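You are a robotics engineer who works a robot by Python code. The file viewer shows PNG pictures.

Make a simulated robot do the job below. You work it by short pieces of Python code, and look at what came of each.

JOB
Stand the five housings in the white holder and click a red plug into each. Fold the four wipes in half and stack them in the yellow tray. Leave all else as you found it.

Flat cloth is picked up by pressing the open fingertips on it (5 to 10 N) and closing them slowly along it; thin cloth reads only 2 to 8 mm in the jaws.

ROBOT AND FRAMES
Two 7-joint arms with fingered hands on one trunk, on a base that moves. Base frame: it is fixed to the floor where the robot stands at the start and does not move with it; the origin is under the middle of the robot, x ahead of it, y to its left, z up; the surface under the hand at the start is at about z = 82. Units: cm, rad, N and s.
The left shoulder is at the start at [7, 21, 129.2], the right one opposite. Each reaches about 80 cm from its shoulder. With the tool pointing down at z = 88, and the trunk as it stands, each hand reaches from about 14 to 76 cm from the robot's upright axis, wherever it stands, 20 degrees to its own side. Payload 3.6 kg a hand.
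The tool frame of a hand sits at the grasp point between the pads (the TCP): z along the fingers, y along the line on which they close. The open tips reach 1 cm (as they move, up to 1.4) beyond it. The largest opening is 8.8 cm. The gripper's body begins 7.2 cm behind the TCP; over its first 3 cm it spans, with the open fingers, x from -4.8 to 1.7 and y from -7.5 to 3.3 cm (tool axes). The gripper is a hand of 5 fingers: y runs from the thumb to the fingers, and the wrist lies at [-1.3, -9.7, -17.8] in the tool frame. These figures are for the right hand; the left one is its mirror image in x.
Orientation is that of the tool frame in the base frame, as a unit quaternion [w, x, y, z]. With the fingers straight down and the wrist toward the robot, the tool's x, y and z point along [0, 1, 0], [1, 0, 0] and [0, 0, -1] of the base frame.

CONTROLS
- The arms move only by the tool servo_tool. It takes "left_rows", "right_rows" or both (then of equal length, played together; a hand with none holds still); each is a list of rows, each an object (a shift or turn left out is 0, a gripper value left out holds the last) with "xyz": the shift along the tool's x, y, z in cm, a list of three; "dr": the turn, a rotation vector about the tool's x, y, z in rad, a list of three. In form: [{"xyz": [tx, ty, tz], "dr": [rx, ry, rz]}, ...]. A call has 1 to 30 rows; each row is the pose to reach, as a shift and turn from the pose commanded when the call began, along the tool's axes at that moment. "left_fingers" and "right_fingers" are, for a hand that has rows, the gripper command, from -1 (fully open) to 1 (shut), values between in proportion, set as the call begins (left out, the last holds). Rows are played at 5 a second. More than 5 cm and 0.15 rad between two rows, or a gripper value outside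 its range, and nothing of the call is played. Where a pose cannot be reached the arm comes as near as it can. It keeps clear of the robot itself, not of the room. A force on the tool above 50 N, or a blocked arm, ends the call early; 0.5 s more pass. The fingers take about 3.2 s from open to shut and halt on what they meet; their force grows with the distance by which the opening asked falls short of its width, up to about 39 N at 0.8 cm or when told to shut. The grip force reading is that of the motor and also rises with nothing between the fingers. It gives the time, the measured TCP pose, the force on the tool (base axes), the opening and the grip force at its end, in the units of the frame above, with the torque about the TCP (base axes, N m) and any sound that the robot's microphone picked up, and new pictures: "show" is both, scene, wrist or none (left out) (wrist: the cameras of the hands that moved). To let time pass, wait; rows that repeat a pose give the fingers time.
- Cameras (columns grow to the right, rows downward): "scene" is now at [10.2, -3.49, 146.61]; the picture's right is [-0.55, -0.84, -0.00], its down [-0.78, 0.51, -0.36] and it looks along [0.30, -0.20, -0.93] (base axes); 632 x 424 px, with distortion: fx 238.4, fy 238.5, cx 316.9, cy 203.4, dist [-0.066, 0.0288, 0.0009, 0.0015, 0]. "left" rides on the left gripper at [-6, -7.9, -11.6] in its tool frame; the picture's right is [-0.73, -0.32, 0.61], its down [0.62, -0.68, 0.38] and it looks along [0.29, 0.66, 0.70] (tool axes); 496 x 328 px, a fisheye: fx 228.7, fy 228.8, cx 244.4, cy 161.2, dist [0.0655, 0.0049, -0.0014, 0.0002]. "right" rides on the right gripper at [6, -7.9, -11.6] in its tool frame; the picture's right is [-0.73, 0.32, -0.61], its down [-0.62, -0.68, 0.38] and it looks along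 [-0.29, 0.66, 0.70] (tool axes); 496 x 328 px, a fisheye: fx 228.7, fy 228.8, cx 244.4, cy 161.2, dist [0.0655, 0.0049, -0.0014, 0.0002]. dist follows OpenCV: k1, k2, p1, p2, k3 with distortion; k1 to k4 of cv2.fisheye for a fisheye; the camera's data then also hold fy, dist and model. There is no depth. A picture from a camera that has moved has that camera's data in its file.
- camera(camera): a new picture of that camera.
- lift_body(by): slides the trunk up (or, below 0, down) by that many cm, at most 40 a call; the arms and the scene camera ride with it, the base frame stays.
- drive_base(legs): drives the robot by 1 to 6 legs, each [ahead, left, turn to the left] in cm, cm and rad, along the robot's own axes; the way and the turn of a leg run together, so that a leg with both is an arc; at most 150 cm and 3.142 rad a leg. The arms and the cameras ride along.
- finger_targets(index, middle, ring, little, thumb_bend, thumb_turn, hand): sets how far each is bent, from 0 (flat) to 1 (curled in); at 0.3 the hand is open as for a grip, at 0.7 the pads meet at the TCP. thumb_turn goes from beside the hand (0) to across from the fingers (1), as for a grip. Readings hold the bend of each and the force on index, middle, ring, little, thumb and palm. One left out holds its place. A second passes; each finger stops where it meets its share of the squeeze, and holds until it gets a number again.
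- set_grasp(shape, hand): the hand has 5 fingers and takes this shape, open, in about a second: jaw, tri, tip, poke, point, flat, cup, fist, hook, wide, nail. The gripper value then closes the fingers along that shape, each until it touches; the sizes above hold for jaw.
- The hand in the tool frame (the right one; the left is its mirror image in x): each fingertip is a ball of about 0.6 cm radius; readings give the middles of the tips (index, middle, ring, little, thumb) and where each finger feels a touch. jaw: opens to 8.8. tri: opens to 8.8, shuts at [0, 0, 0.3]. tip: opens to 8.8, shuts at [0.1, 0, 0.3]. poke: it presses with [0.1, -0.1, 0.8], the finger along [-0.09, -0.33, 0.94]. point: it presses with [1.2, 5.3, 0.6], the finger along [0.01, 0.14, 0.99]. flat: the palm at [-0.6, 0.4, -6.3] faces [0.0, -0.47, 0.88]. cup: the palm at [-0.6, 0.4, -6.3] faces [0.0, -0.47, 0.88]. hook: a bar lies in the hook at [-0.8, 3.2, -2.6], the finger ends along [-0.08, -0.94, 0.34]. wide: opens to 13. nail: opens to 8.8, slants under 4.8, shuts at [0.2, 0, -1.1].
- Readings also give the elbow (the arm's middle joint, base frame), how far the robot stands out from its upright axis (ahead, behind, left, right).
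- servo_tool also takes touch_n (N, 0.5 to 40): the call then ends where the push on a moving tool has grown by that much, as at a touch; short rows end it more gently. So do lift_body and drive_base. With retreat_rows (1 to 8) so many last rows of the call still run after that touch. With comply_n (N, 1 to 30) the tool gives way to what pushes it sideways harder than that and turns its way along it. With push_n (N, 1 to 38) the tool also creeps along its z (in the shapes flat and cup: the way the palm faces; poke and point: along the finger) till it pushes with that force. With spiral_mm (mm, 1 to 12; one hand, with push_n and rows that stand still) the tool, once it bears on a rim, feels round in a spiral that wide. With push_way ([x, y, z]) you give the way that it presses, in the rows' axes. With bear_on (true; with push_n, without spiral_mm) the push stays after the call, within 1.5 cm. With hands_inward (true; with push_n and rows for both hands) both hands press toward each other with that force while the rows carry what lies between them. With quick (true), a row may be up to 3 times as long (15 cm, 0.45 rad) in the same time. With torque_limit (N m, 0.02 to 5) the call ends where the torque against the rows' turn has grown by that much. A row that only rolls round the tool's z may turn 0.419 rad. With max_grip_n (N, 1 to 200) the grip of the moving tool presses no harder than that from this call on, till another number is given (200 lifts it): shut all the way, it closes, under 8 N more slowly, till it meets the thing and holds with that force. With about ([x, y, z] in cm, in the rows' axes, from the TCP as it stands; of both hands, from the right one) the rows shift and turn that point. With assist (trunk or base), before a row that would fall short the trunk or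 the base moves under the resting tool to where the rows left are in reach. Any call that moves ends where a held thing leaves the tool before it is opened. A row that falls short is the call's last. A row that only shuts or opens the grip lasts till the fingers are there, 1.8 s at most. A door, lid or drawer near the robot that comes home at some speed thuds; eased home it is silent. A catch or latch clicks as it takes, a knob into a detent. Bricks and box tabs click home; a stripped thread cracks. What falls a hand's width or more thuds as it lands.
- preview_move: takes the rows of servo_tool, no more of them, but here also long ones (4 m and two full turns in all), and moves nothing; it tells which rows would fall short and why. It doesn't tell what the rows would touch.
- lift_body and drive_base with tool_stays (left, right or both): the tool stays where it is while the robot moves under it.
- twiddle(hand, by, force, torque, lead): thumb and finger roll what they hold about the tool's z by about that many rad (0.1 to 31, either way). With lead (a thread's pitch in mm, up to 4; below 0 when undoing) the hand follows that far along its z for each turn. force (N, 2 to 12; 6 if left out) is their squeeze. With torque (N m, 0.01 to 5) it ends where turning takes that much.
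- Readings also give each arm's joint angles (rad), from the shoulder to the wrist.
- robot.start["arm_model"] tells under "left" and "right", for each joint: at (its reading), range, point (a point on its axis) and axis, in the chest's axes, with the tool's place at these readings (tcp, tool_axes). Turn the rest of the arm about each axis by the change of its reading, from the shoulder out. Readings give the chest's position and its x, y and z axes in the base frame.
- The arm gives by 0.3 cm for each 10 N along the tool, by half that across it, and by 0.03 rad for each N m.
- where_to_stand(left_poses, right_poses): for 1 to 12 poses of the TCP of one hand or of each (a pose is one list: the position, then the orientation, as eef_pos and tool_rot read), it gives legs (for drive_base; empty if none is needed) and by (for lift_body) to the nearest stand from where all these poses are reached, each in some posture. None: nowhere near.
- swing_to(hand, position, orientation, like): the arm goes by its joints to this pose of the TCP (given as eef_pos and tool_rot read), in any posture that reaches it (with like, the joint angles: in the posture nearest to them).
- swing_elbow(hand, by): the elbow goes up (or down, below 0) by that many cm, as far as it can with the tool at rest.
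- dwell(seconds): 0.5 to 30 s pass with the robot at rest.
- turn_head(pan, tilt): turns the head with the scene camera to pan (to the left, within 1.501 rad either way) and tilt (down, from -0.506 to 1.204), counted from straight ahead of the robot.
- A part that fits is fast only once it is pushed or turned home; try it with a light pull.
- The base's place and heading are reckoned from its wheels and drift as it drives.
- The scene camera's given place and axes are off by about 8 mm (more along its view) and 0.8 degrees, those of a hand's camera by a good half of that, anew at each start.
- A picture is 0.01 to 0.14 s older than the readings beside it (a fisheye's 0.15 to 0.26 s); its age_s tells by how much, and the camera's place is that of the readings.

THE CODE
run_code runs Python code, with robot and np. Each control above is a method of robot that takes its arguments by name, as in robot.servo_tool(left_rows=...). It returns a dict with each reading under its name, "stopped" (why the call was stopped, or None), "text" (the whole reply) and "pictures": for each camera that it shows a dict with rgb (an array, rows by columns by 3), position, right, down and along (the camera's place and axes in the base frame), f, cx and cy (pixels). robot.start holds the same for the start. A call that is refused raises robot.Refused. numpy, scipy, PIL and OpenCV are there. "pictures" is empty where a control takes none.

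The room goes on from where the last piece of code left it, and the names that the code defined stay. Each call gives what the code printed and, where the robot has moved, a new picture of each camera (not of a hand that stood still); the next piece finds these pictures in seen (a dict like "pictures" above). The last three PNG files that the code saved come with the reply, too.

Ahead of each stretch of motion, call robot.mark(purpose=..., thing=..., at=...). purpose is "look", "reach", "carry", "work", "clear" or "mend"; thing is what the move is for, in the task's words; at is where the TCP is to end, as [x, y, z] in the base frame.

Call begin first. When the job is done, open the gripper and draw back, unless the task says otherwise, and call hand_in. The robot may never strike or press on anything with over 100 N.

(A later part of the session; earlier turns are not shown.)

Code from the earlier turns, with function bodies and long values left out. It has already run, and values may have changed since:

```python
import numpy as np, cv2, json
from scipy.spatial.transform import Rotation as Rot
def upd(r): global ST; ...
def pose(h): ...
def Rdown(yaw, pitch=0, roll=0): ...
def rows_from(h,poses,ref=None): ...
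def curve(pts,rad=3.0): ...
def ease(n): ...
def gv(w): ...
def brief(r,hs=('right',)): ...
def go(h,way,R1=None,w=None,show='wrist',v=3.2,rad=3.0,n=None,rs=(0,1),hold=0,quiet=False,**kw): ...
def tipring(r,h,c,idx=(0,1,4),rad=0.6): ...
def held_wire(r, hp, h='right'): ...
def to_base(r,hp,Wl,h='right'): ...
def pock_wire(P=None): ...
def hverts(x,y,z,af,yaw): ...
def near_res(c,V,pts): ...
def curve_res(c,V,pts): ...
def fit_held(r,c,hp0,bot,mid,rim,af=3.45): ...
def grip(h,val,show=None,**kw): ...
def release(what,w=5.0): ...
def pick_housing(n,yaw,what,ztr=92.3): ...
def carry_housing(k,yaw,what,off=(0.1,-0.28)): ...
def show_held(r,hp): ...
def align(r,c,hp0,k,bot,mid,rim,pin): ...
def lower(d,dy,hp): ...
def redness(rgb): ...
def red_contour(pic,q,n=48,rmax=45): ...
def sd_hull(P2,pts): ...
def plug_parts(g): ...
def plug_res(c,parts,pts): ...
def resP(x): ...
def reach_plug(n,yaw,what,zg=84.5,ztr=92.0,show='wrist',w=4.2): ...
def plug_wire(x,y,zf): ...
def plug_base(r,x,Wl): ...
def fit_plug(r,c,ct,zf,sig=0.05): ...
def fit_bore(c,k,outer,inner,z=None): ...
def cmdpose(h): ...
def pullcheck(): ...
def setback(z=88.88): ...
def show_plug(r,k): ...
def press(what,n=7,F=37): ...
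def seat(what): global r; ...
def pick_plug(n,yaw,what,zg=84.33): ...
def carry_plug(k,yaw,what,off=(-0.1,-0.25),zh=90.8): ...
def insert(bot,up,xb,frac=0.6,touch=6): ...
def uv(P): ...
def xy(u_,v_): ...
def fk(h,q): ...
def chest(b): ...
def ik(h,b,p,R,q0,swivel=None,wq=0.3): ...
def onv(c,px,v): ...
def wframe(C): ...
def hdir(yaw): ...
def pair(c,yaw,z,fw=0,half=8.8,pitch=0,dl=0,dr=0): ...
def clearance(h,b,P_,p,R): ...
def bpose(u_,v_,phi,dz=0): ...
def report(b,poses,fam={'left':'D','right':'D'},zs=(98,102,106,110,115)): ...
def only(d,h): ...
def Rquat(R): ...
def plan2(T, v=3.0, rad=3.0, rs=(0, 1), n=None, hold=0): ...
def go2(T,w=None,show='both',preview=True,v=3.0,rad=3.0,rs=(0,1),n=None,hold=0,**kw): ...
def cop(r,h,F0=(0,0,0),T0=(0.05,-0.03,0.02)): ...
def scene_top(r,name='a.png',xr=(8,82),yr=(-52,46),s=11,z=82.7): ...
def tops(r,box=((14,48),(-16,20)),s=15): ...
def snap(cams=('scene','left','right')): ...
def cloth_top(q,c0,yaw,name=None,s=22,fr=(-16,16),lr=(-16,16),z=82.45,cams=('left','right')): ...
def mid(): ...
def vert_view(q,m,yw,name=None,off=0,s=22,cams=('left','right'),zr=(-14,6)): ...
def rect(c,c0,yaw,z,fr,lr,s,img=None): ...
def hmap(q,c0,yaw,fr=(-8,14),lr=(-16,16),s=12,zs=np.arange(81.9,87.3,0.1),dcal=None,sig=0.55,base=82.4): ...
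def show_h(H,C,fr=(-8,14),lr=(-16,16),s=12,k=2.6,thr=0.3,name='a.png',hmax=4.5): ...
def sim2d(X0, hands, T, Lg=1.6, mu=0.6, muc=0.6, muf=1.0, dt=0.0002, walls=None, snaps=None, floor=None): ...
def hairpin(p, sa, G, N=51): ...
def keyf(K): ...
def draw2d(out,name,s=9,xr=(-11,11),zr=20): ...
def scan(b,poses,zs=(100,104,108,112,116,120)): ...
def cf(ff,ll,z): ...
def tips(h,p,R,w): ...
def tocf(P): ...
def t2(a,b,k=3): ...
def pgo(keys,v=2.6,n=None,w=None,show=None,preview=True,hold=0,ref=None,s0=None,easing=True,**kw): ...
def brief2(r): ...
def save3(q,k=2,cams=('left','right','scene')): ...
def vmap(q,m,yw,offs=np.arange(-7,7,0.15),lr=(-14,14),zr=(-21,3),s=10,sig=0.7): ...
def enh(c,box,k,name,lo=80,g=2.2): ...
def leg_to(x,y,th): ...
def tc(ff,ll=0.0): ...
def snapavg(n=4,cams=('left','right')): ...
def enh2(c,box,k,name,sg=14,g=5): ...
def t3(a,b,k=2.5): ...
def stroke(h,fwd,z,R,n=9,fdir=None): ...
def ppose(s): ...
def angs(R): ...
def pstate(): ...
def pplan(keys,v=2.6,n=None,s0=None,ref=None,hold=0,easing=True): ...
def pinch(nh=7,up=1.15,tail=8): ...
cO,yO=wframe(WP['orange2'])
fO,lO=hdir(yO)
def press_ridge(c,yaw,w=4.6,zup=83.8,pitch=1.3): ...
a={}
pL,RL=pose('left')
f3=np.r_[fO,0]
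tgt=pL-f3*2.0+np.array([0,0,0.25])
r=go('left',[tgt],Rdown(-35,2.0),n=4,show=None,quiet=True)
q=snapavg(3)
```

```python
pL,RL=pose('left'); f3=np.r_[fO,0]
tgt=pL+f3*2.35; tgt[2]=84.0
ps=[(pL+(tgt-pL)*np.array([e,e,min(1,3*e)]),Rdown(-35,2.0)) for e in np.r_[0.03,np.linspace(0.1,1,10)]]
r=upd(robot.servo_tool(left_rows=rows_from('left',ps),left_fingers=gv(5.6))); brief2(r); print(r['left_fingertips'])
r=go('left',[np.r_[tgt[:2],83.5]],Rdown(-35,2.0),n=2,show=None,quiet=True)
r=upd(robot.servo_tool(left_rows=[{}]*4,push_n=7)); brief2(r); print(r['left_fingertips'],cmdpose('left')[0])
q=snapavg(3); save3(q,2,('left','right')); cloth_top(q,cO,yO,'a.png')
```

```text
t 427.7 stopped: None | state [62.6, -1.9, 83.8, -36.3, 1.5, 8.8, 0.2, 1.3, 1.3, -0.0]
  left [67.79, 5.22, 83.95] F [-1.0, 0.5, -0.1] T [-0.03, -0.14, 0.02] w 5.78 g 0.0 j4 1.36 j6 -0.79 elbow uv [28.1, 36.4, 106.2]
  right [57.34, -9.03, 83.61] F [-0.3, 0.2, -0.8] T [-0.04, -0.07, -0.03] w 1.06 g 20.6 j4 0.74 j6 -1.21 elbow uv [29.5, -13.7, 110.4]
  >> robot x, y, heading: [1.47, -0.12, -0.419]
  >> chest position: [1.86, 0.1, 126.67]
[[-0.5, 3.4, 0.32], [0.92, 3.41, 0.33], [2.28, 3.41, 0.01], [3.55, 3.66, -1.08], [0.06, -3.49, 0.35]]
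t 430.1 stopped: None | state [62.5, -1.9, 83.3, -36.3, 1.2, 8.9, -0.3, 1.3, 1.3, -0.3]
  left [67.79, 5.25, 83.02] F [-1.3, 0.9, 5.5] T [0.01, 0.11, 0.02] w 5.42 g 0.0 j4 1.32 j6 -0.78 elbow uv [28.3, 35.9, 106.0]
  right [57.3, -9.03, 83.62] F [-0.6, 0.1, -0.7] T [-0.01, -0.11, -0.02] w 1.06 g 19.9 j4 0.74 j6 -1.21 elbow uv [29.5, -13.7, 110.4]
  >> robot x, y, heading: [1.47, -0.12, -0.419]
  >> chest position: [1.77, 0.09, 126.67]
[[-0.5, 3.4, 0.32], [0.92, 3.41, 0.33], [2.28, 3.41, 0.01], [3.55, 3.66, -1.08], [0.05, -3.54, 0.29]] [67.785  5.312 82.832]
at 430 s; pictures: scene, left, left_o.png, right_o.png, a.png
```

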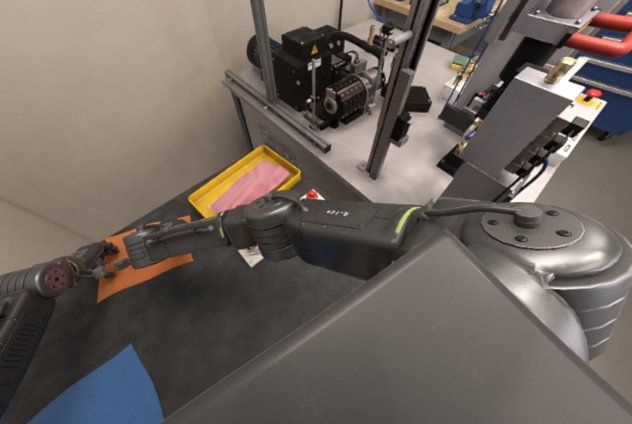

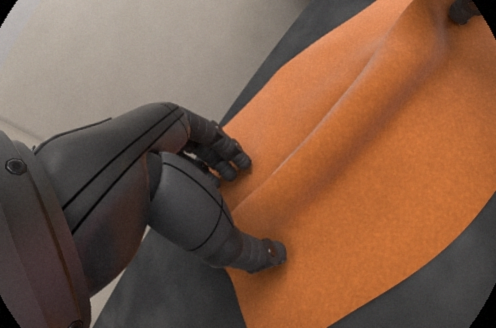

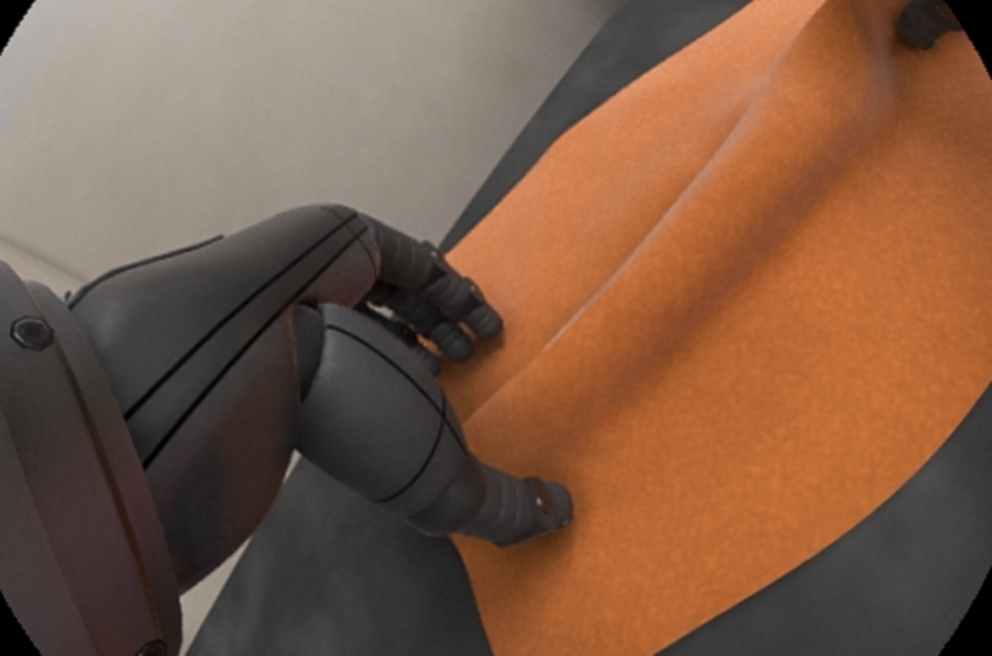

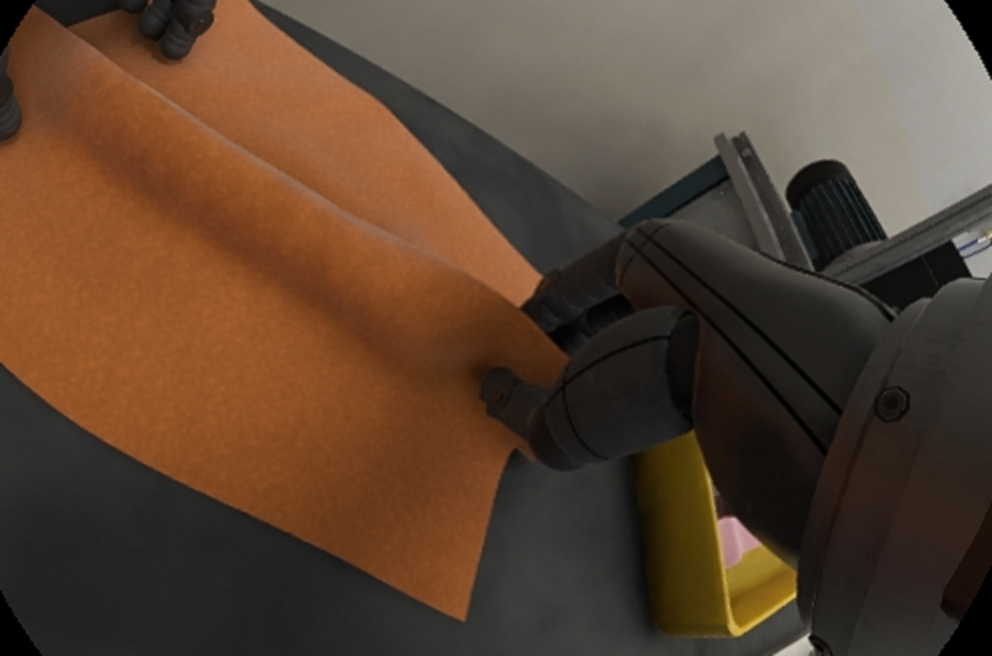

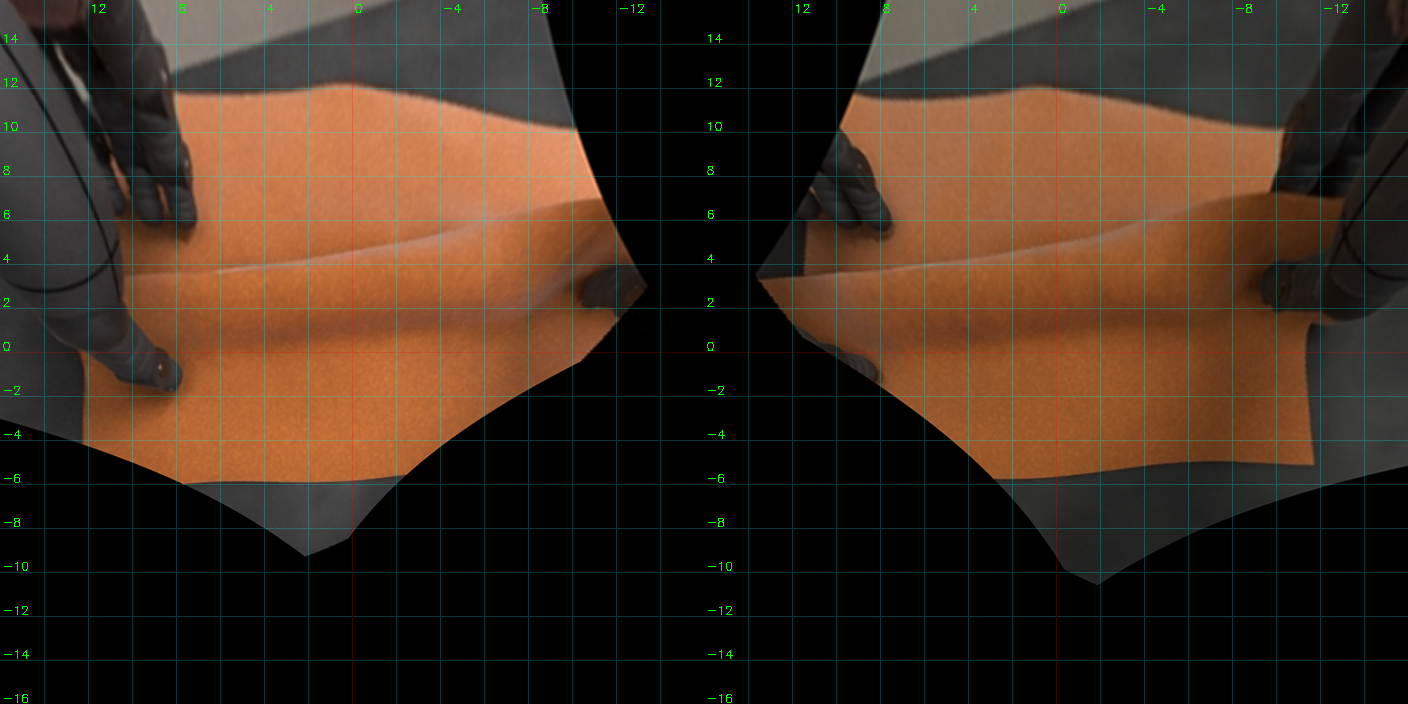

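```python
pL,RL=pose('left'); print((pL[:2]-cO)@fO)
tgt=pL+f3*(3.4-(pL[:2]-cO)@fO); tgt[2]=83.62
ps=[(np.r_[(pL+(tgt-pL)*e)[:2],83.62],Rdown(-35,1.0)) for e in np.r_[0.0,0.1,0.25,0.4,0.55,0.7,0.85,1,1,1,1,1,1,1]]
robot.mark(purpose='work',thing='orange wipe',at=[float(x) for x in tgt])
r=upd(robot.servo_tool(left_rows=rows_from('left',ps),left_fingers=1,max_grip_n=20)); brief2(r); print(r['left_fingertips'])
q=snapavg(3); save3(q,2,('left','right')); cloth_top(q,cO,yO,'a.png')
```

```text
2.5017168022227705
t 433.3 stopped: None | state [62.9, -2.1, 83.6, -39.1, 1.2, 8.9, -0.0, 4.1, 4.1, -0.1]
  left [68.52, 4.77, 83.57] F [-2.2, 1.0, 3.3] T [-0.16, -0.14, -0.01] w 0.0 g 19.7 j4 1.29 j6 -0.80 elbow uv [29.0, 35.3, 106.2]
  right [57.3, -9.03, 83.62] F [-0.2, 0.2, -0.8] T [-0.03, -0.09, -0.01] w 1.06 g 19.3 j4 0.74 j6 -1.21 elbow uv [29.5, -13.7, 110.4]
  >> robot x, y, heading: [1.46, -0.12, -0.419]
  >> chest position: [1.77, 0.11, 126.68]
[[-0.5, 0.35, 0.51], [0.98, 0.37, 0.41], [2.24, -0.12, 0.13], [3.54, -0.02, -0.97], [0.09, -0.84, 0.32]]
at 433 s; pictures: scene, left, left_o.png, right_o.png, a.png
```

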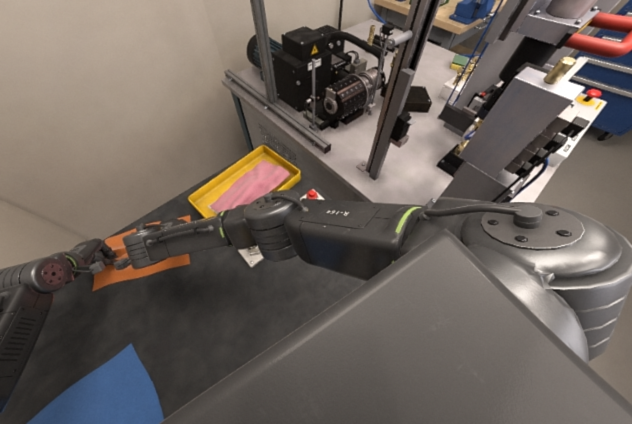

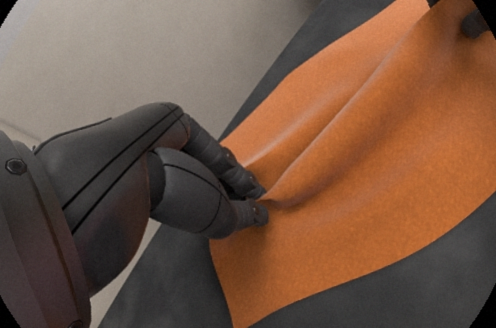

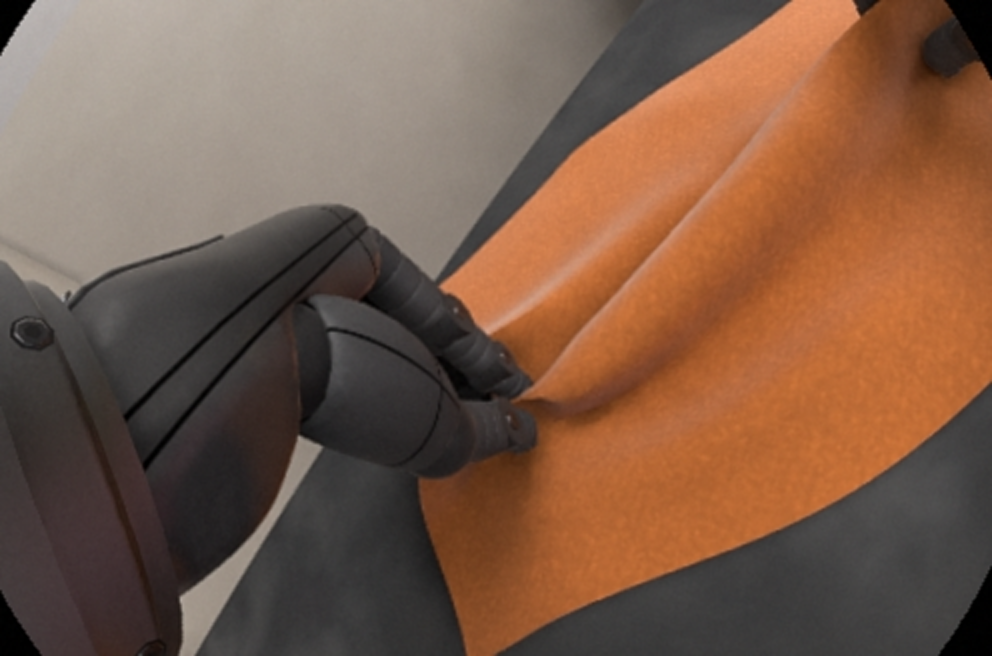

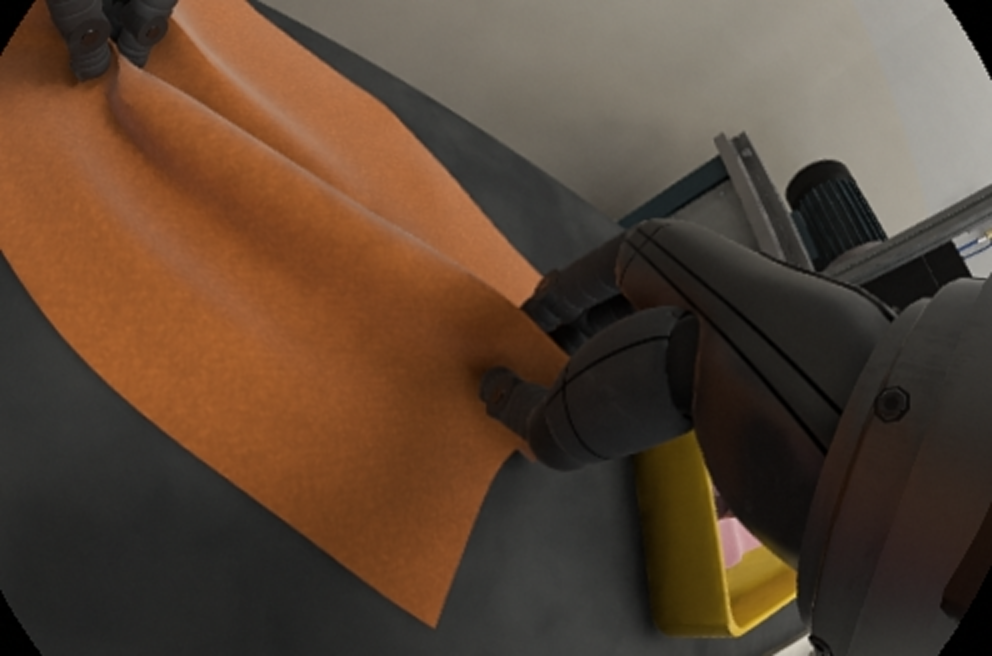

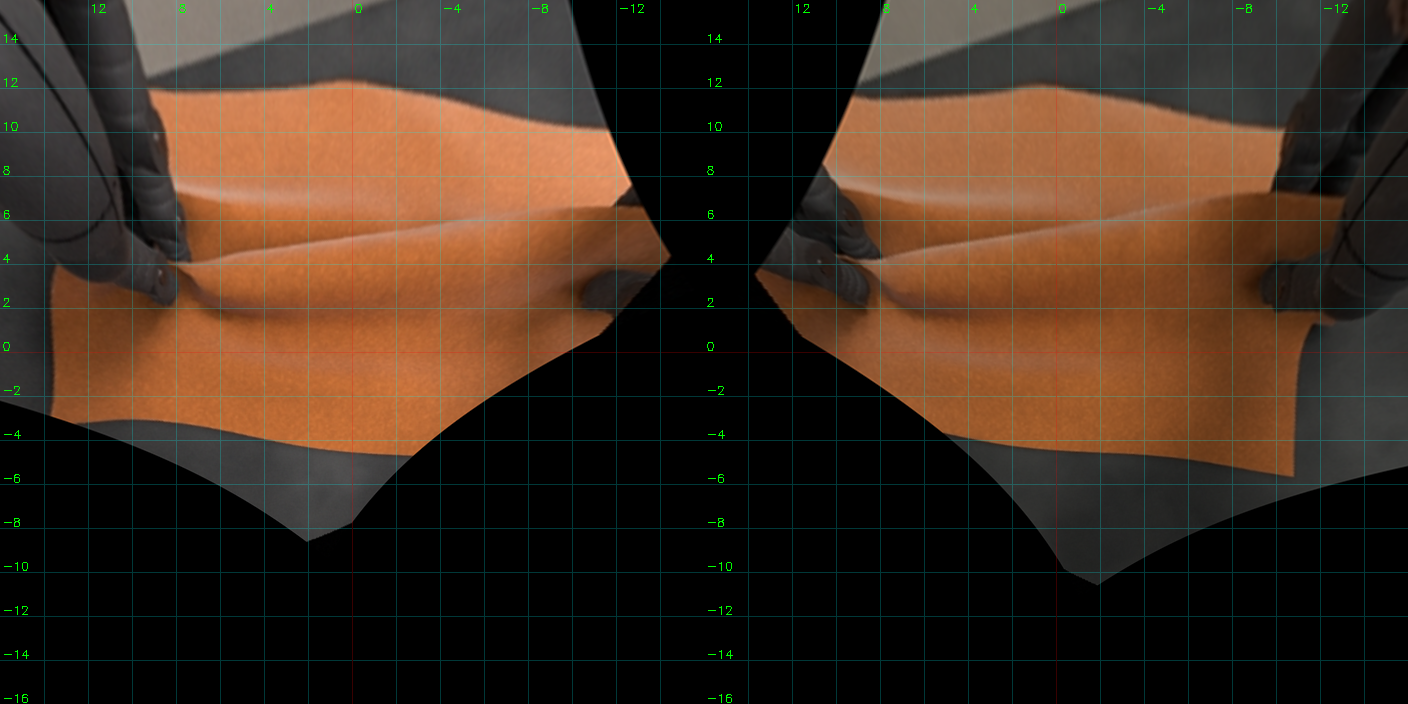

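```python
pL,RL=pose('left')
tgt=pL+f3*1.3; tgt[2]=87.6
es=np.r_[0.01,0.03,0.12,0.3,0.5,0.7,0.85,0.95,1,1]
ps=[(np.r_[(pL+(tgt-pL)*max(0,(e-0.3)/0.7))[:2],pL[2]+(tgt[2]-pL[2])*e],Rdown(-35,1.0)) for e in es]
robot.mark(purpose='mend',thing='orange wipe',at=[float(x) for x in tgt])
r=upd(robot.servo_tool(left_rows=rows_from('left',ps),left_fingers=gv(5.4))); brief2(r); print(r['left_fingertips'])
q=snapavg(3); save3(q,2,('left','right')); cloth_top(q,cO,yO,'a.png')
```

```text
t 436.6 stopped: None | state [63.5, -2.5, 85.5, -43.1, 0.8, 9.0, 1.9, 8.2, 8.2, -0.1]
  left [69.61, 4.06, 87.46] F [-0.8, 0.7, 0.3] T [-0.06, -0.07, -0.02] w 5.33 g 0.0 j4 1.34 j6 -0.91 elbow uv [30.2, 35.5, 107.4]
  right [57.34, -9.03, 83.61] F [-0.5, 0.3, -0.9] T [-0.04, -0.11, -0.02] w 1.06 g 20.0 j4 0.74 j6 -1.21 elbow uv [29.5, -13.7, 110.4]
  >> robot x, y, heading: [1.46, -0.12, -0.419]
  >> chest position: [1.87, 0.1, 126.67]
[[-0.56, 3.35, 0.3], [0.92, 3.31, 0.37], [2.27, 3.32, -0.05], [3.51, 3.48, -1.06], [-0.04, -3.43, 0.29]]
at 437 s; pictures: scene, left, left_o.png, right_o.png, a.png
```

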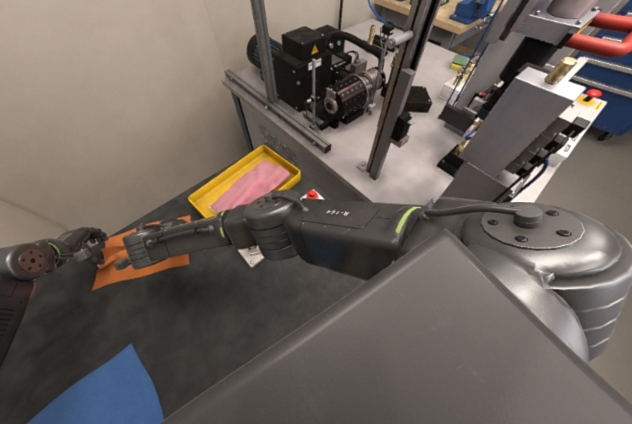

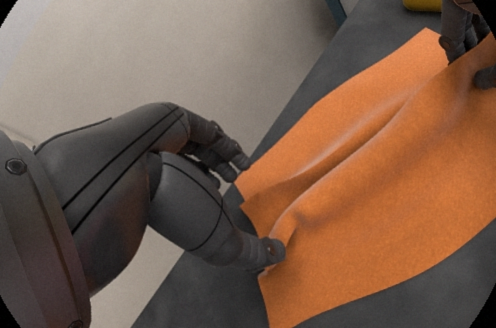

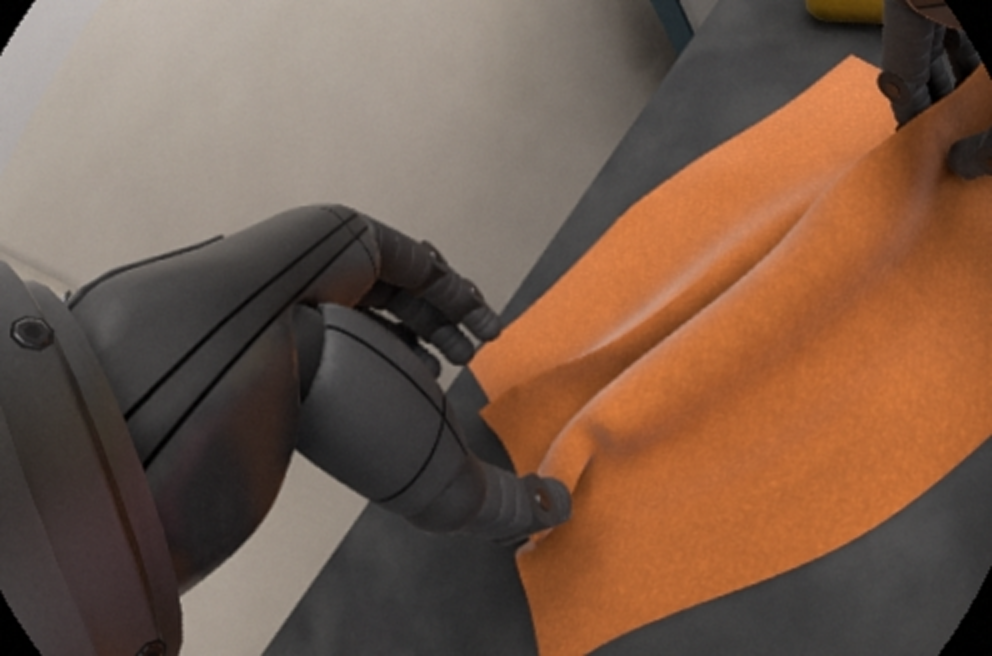

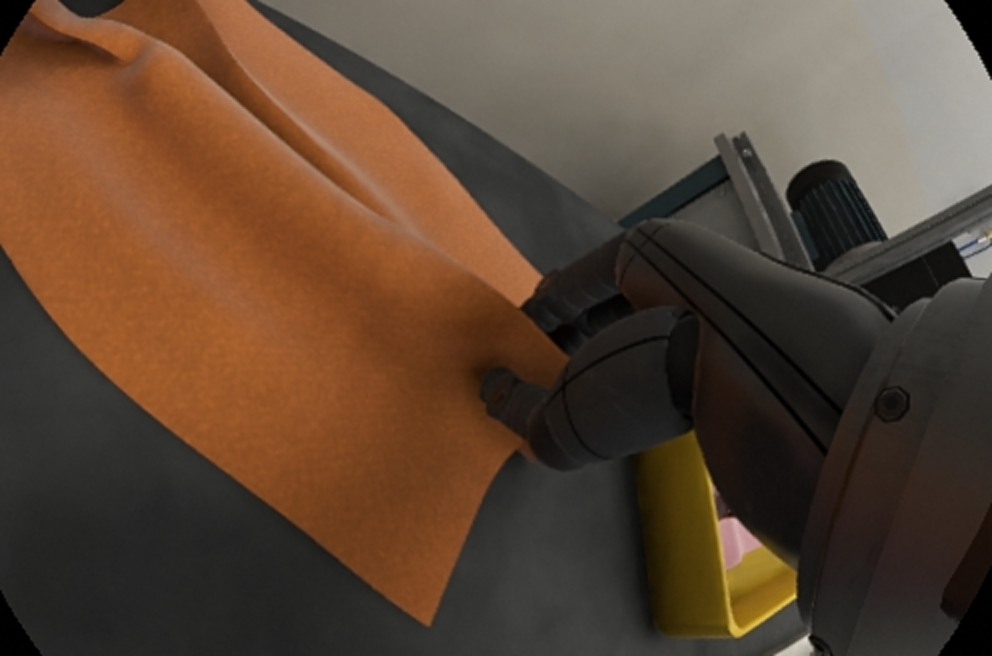

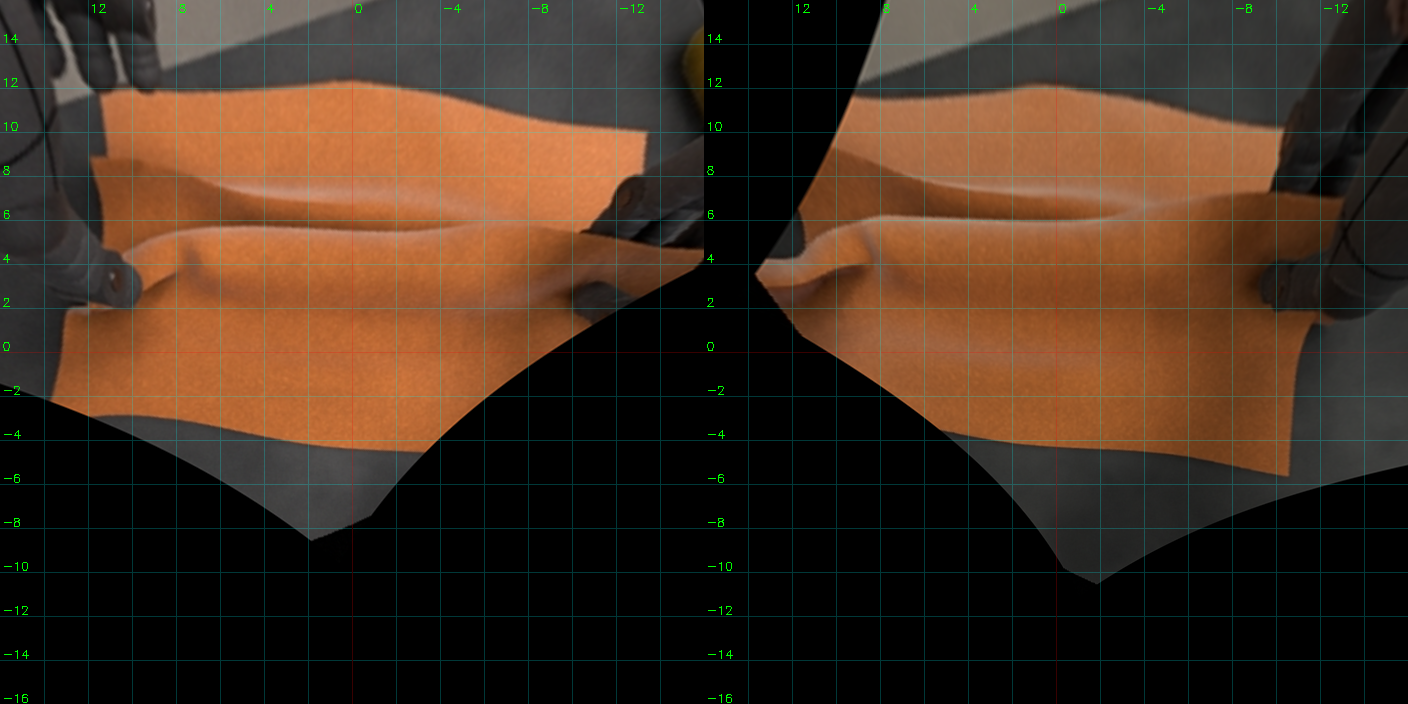

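```python
def oc(ff,ll,z): return np.r_[cO+fO*ff+lO*ll,z]
robot.mark(purpose='mend',thing='orange wipe',at=[float(x) for x in oc(-8.5,8.3,83.2)])
pL,RL=pose('left')
r=go('left',[oc(1.0,9.0,87.6),oc(-0.6,9.0,86.6),oc(-0.7,9.0,83.6)],Rdown(-33,-1),w=0.6,n=11,show=None,quiet=True,rad=1.5); brief2(r); print(r['left_fingertips'])
r=upd(robot.servo_tool(left_rows=[{}]*3,push_n=5)); brief2(r)
```

```text
t 439.2 stopped: None | state [61.4, -0.7, 83.6, -26.1, 0.1, 9.2, -0.0, -7.3, -8.9, -0.1]
  left [65.45, 7.56, 83.54] F [-0.8, 0.4, 0.1] T [-0.03, -0.1, 0.02] w 0.53 g 0.0 j4 1.45 j6 -0.84 elbow uv [26.4, 38.2, 106.5]
  right [57.34, -9.03, 83.61] F [-0.7, 0.4, -0.7] T [-0.05, -0.11, -0.02] w 1.06 g 20.1 j4 0.74 j6 -1.21 elbow uv [29.5, -13.7, 110.4]
  >> robot x, y, heading: [1.47, -0.12, -0.419]
  >> chest position: [1.85, 0.12, 126.67]
[[-0.48, 0.86, 0.25], [1.03, 0.94, 0.29], [2.25, 0.84, 0.02], [3.62, 1.07, -1.04], [0.02, -1.01, 0.34]]
t 440.1 stopped: None | state [61.4, -0.8, 83.4, -26.3, 0.1, 9.2, -0.3, -7.2, -8.7, -0.1]
  left [65.48, 7.46, 83.09] F [-0.7, 0.8, 0.8] T [-0.13, -0.09, 0.01] w 0.53 g 0.0 j4 1.44 j6 -0.83 elbow uv [26.3, 38.0, 106.3]
  right [57.33, -9.03, 83.61] F [-0.7, 0.3, -0.8] T [-0.05, -0.13, -0.02] w 1.06 g 19.8 j4 0.74 j6 -1.21 elbow uv [29.5, -13.7, 110.4]
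  >> robot x, y, heading: [1.47, -0.12, -0.419]
  >> chest position: [1.83, 0.12, 126.67]
at 440 s; pictures: scene, left
```

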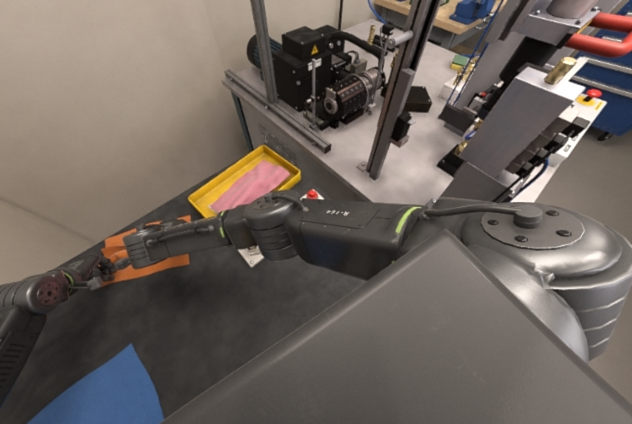

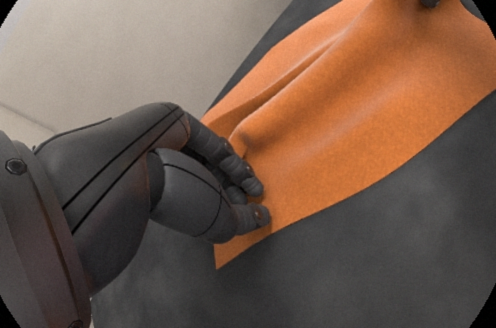

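```python
r=upd(robot.servo_tool(left_rows=[{}]*2,push_n=5)); print(r['left_contact_force'],r['left_eef_pos'])
pc,Rc=cmdpose('left'); pr_=pose('right')[0]
ps=[]
for e in ease(12):
    a_=np.radians(25*e); Rz=Rot.from_euler('z',a_).as_matrix(); p=pr_+Rz@(pc-pr_); p[2]=pc[2]
    # keep it from being drawn too far toward the right hand
    p[:2]+=lO*1.5*e
    ps.append((p,Rot.from_euler('z',a_*0.65).as_matrix()@Rc))
print([( (p[:2]-cO)@fO,(p[:2]-cO)@lO) for p,_ in ps][-1])
rows=rows_from('left',ps); print(robot.preview_move(left_rows=rows)['text'][:200])
r=upd(robot.servo_tool(left_rows=rows,push_n=5)); brief2(r)
q=snapavg(3); save3(q,2,('left','right')); cloth_top(q,cO,yO,'a.png')
```

```text
[-0.8, -0.3, 4.5] [65.46, 7.48, 83.07]
(np.float64(-8.316495611413432), np.float64(7.91459783799772))
every row is in reach
left fingertips at the last pose, as now bent (base frame): [[59.1, 10.0, 82.3], [59.6, 11.5, 82.3], [59.9, 12.7, 82.6], [60.5, 13.9, 83.6], [57.5, 11.0, 82.3]]
t 443.7 stopped: None | state [57.9, 0.8, 83.3, -3.4, 0.2, 9.9, -0.3, -13.4, -31.6, -0.2]
  left [58.49, 10.71, 83.05] F [0.9, -0.7, 2.9] T [0.02, -0.14, -0.02] w 0.73 g 0.0 j4 1.80 j6 -0.97 elbow uv [19.6, 40.6, 105.3]
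  right [57.32, -9.04, 83.62] F [-0.7, 0.8, -0.6] T [-0.05, -0.13, -0.01] w 1.06 g 20.2 j4 0.74 j6 -1.21 elbow uv [29.5, -13.7, 110.4]
  >> robot x, y, heading: [1.46, -0.12, -0.419]
  >> chest position: [1.79, 0.11, 126.67]
at 444 s; pictures: scene, left, left_o.png, right_o.png, a.png
```

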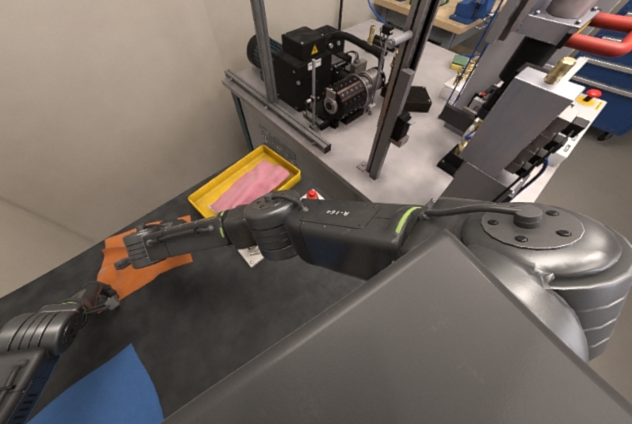

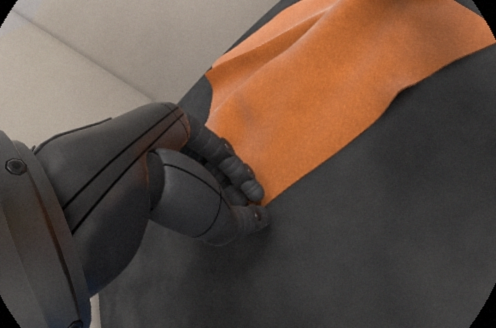

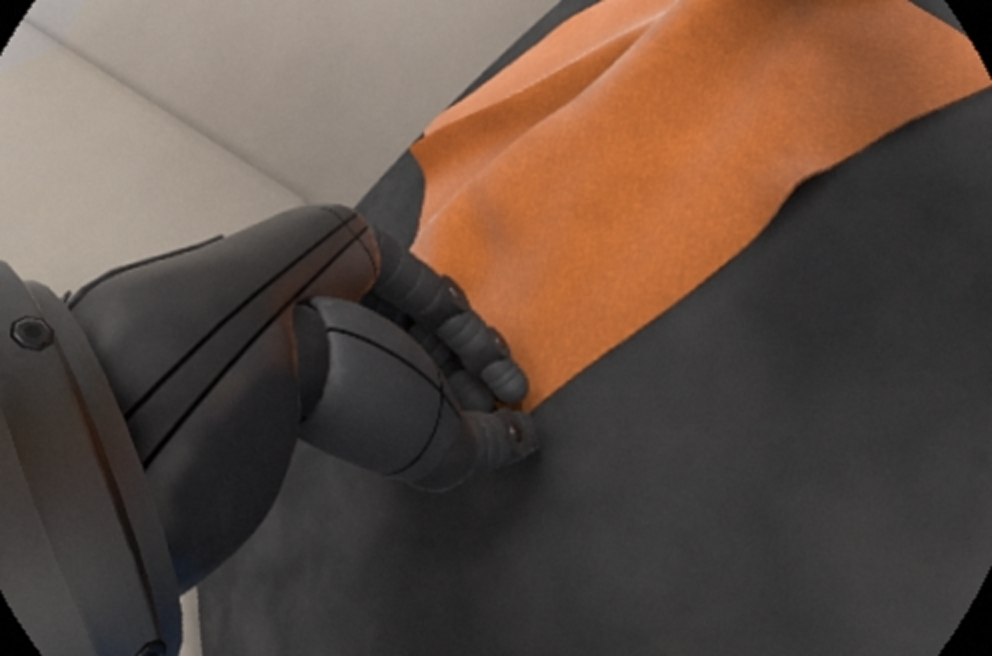

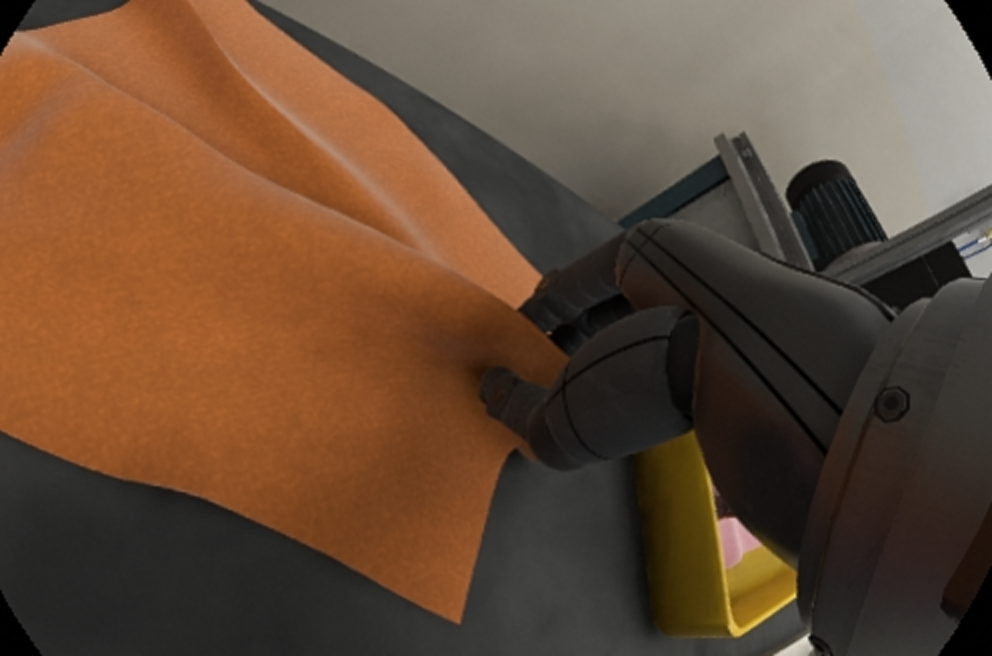

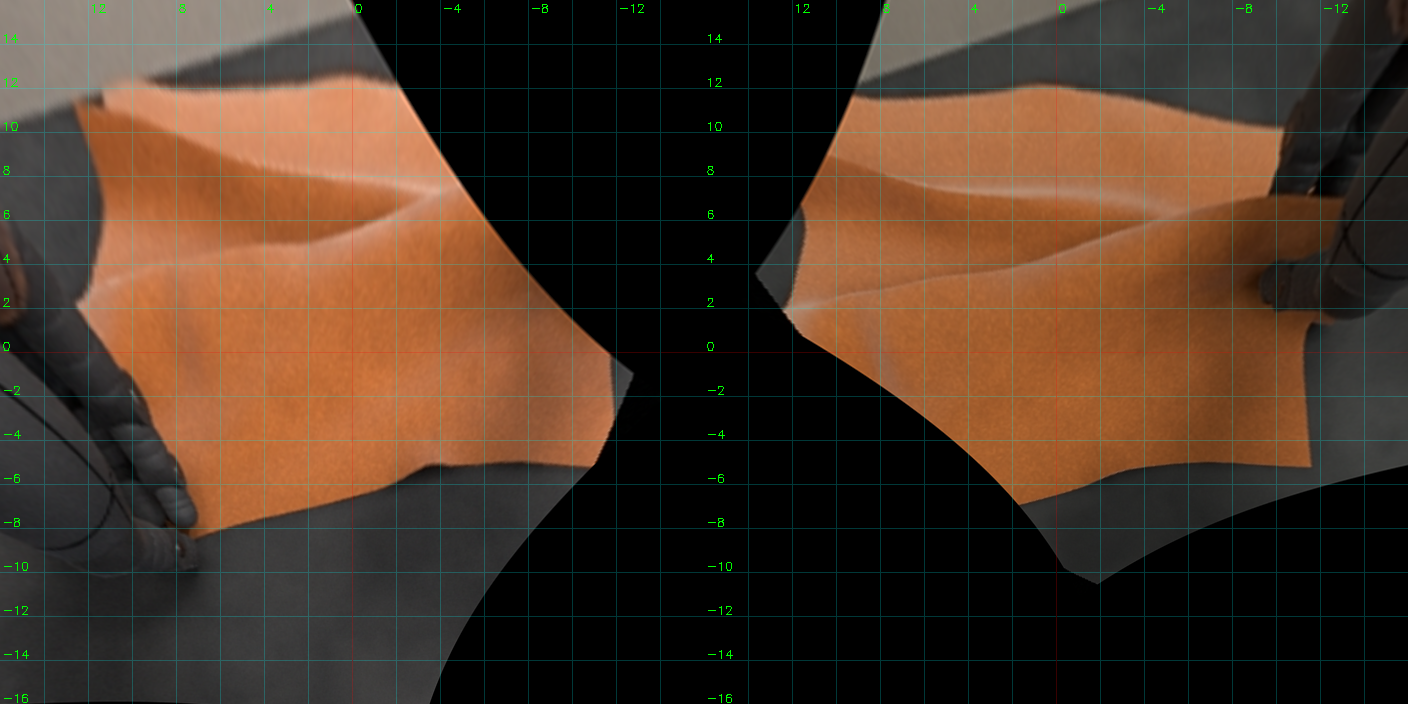

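```python
RT=Rdown(-28,18); th=np.array([0.0,-3.6,0.33])
def tcp_for_thumb(ff,ll,zb,R=RT,th=th): return oc(ff,ll,zb+0.6)-R@th
p1=tcp_for_thumb(-1.3,8.8,82.75); pL,RL=pose('left'); print(p1)
robot.mark(purpose='mend',thing='orange wipe',at=[float(x) for x in tcp_for_thumb(-6,8.3,82.3)])
r=go('left',[pL+np.array([0,0,2.6]),p1+np.array([0,0,2.4]),p1],RT,w=6.0,n=12,show=None,quiet=True,rad=2.0); brief2(r); print(r['left_fingertips'])
r=upd(robot.servo_tool(left_rows=[{}]*5,push_n=7,push_way=list(map(float,RT.T@np.array([0,0,-1.0]))))); brief2(r); print(r['left_fingertips'])
```

```text
[67.745  6.086 84.776]
t 446.7 stopped: None | state [62.5, -1.5, 84.1, -34.4, 9.4, 9.1, 0.5, 6.3, -0.6, 0.1]
  left [67.64, 6.04, 84.66] F [-0.9, 0.6, -0.2] T [-0.04, -0.08, 0.03] w 5.94 g 0.1 j4 1.50 j6 -0.53 elbow uv [23.6, 37.8, 104.4]
  right [57.33, -9.04, 83.61] F [-0.7, 0.4, -0.9] T [-0.05, -0.14, -0.02] w 1.06 g 20.1 j4 0.74 j6 -1.21 elbow uv [29.5, -13.7, 110.4]
  >> robot x, y, heading: [1.47, -0.12, -0.419]
  >> chest position: [1.84, 0.12, 126.67]
[[-0.48, 3.67, 0.31], [1.05, 3.65, 0.29], [2.4, 3.6, 0.01], [3.49, 3.51, -1.08], [0.02, -3.63, 0.33]]
t 448.0 stopped: None | state [62.4, -1.5, 83.9, -34.4, 9.2, 9.2, 0.2, 6.3, -0.6, 0.0]
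  left [67.61, 6.08, 84.1] F [-0.9, 1.5, 8.7] T [0.09, 0.25, -0.01] w 5.84 g 0.0 j4 1.48 j6 -0.51 elbow uv [23.7, 37.5, 104.3]
  right [57.26, -9.05, 83.63] F [-0.6, 0.3, -0.6] T [-0.03, -0.1, 0.0] w 1.06 g 19.5 j4 0.73 j6 -1.20 elbow uv [29.5, -13.6, 110.5]
  >> robot x, y, heading: [1.46, -0.12, -0.419]
  >> chest position: [1.67, 0.12, 126.68]
[[-0.48, 3.67, 0.31], [1.05, 3.65, 0.29], [2.4, 3.6, 0.01], [3.49, 3.51, -1.08], [0.06, -3.56, 0.11]]
at 448 s; pictures: scene, left
```

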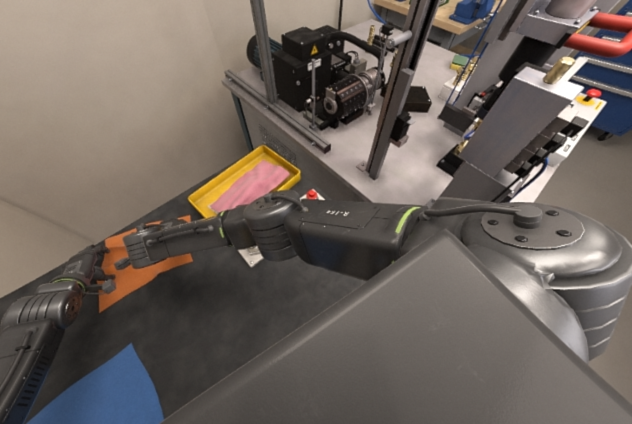

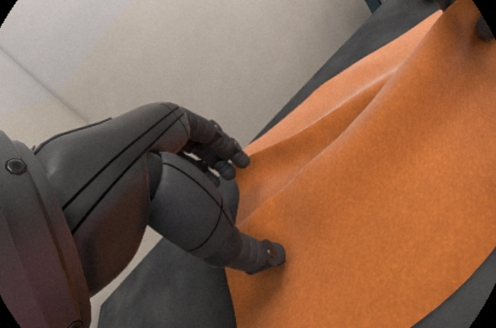

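```python
pc,Rc=cmdpose('left')
d=np.r_[-fO*5.0-lO*1.2,0]
ps=[(pc+d*e,Rc) for e in ease(8)]
r=upd(robot.servo_tool(left_rows=rows_from('left',ps))); brief2(r); print(r['left_fingertips'])
q=snapavg(3); save3(q,2,('left','right')); cloth_top(q,cO,yO,'a.png')
```

```text
t 450.2 stopped: None | state [60.2, -0.7, 83.8, -19.2, 9.4, 8.8, 0.2, -8.9, -15.8, -0.0]
  left [63.13, 7.66, 84.03] F [6.5, -1.8, 12.9] T [0.05, 0.11, -0.02] w 6.18 g 0.1 j4 1.67 j6 -0.53 elbow uv [19.3, 39.3, 104.0]
  right [57.31, -9.04, 83.61] F [-0.5, 0.5, -0.8] T [-0.02, -0.11, 0.01] w 1.06 g 20.1 j4 0.74 j6 -1.20 elbow uv [29.5, -13.6, 110.4]
  >> robot x, y, heading: [1.47, -0.12, -0.419]
  >> chest position: [1.78, 0.04, 126.68]
[[-0.48, 3.67, 0.31], [1.05, 3.65, 0.29], [2.4, 3.6, 0.01], [3.62, 3.55, -1.09], [-0.14, -3.28, 0.25]]
at 450 s; pictures: scene, left, left_o.png, right_o.png, a.png
```

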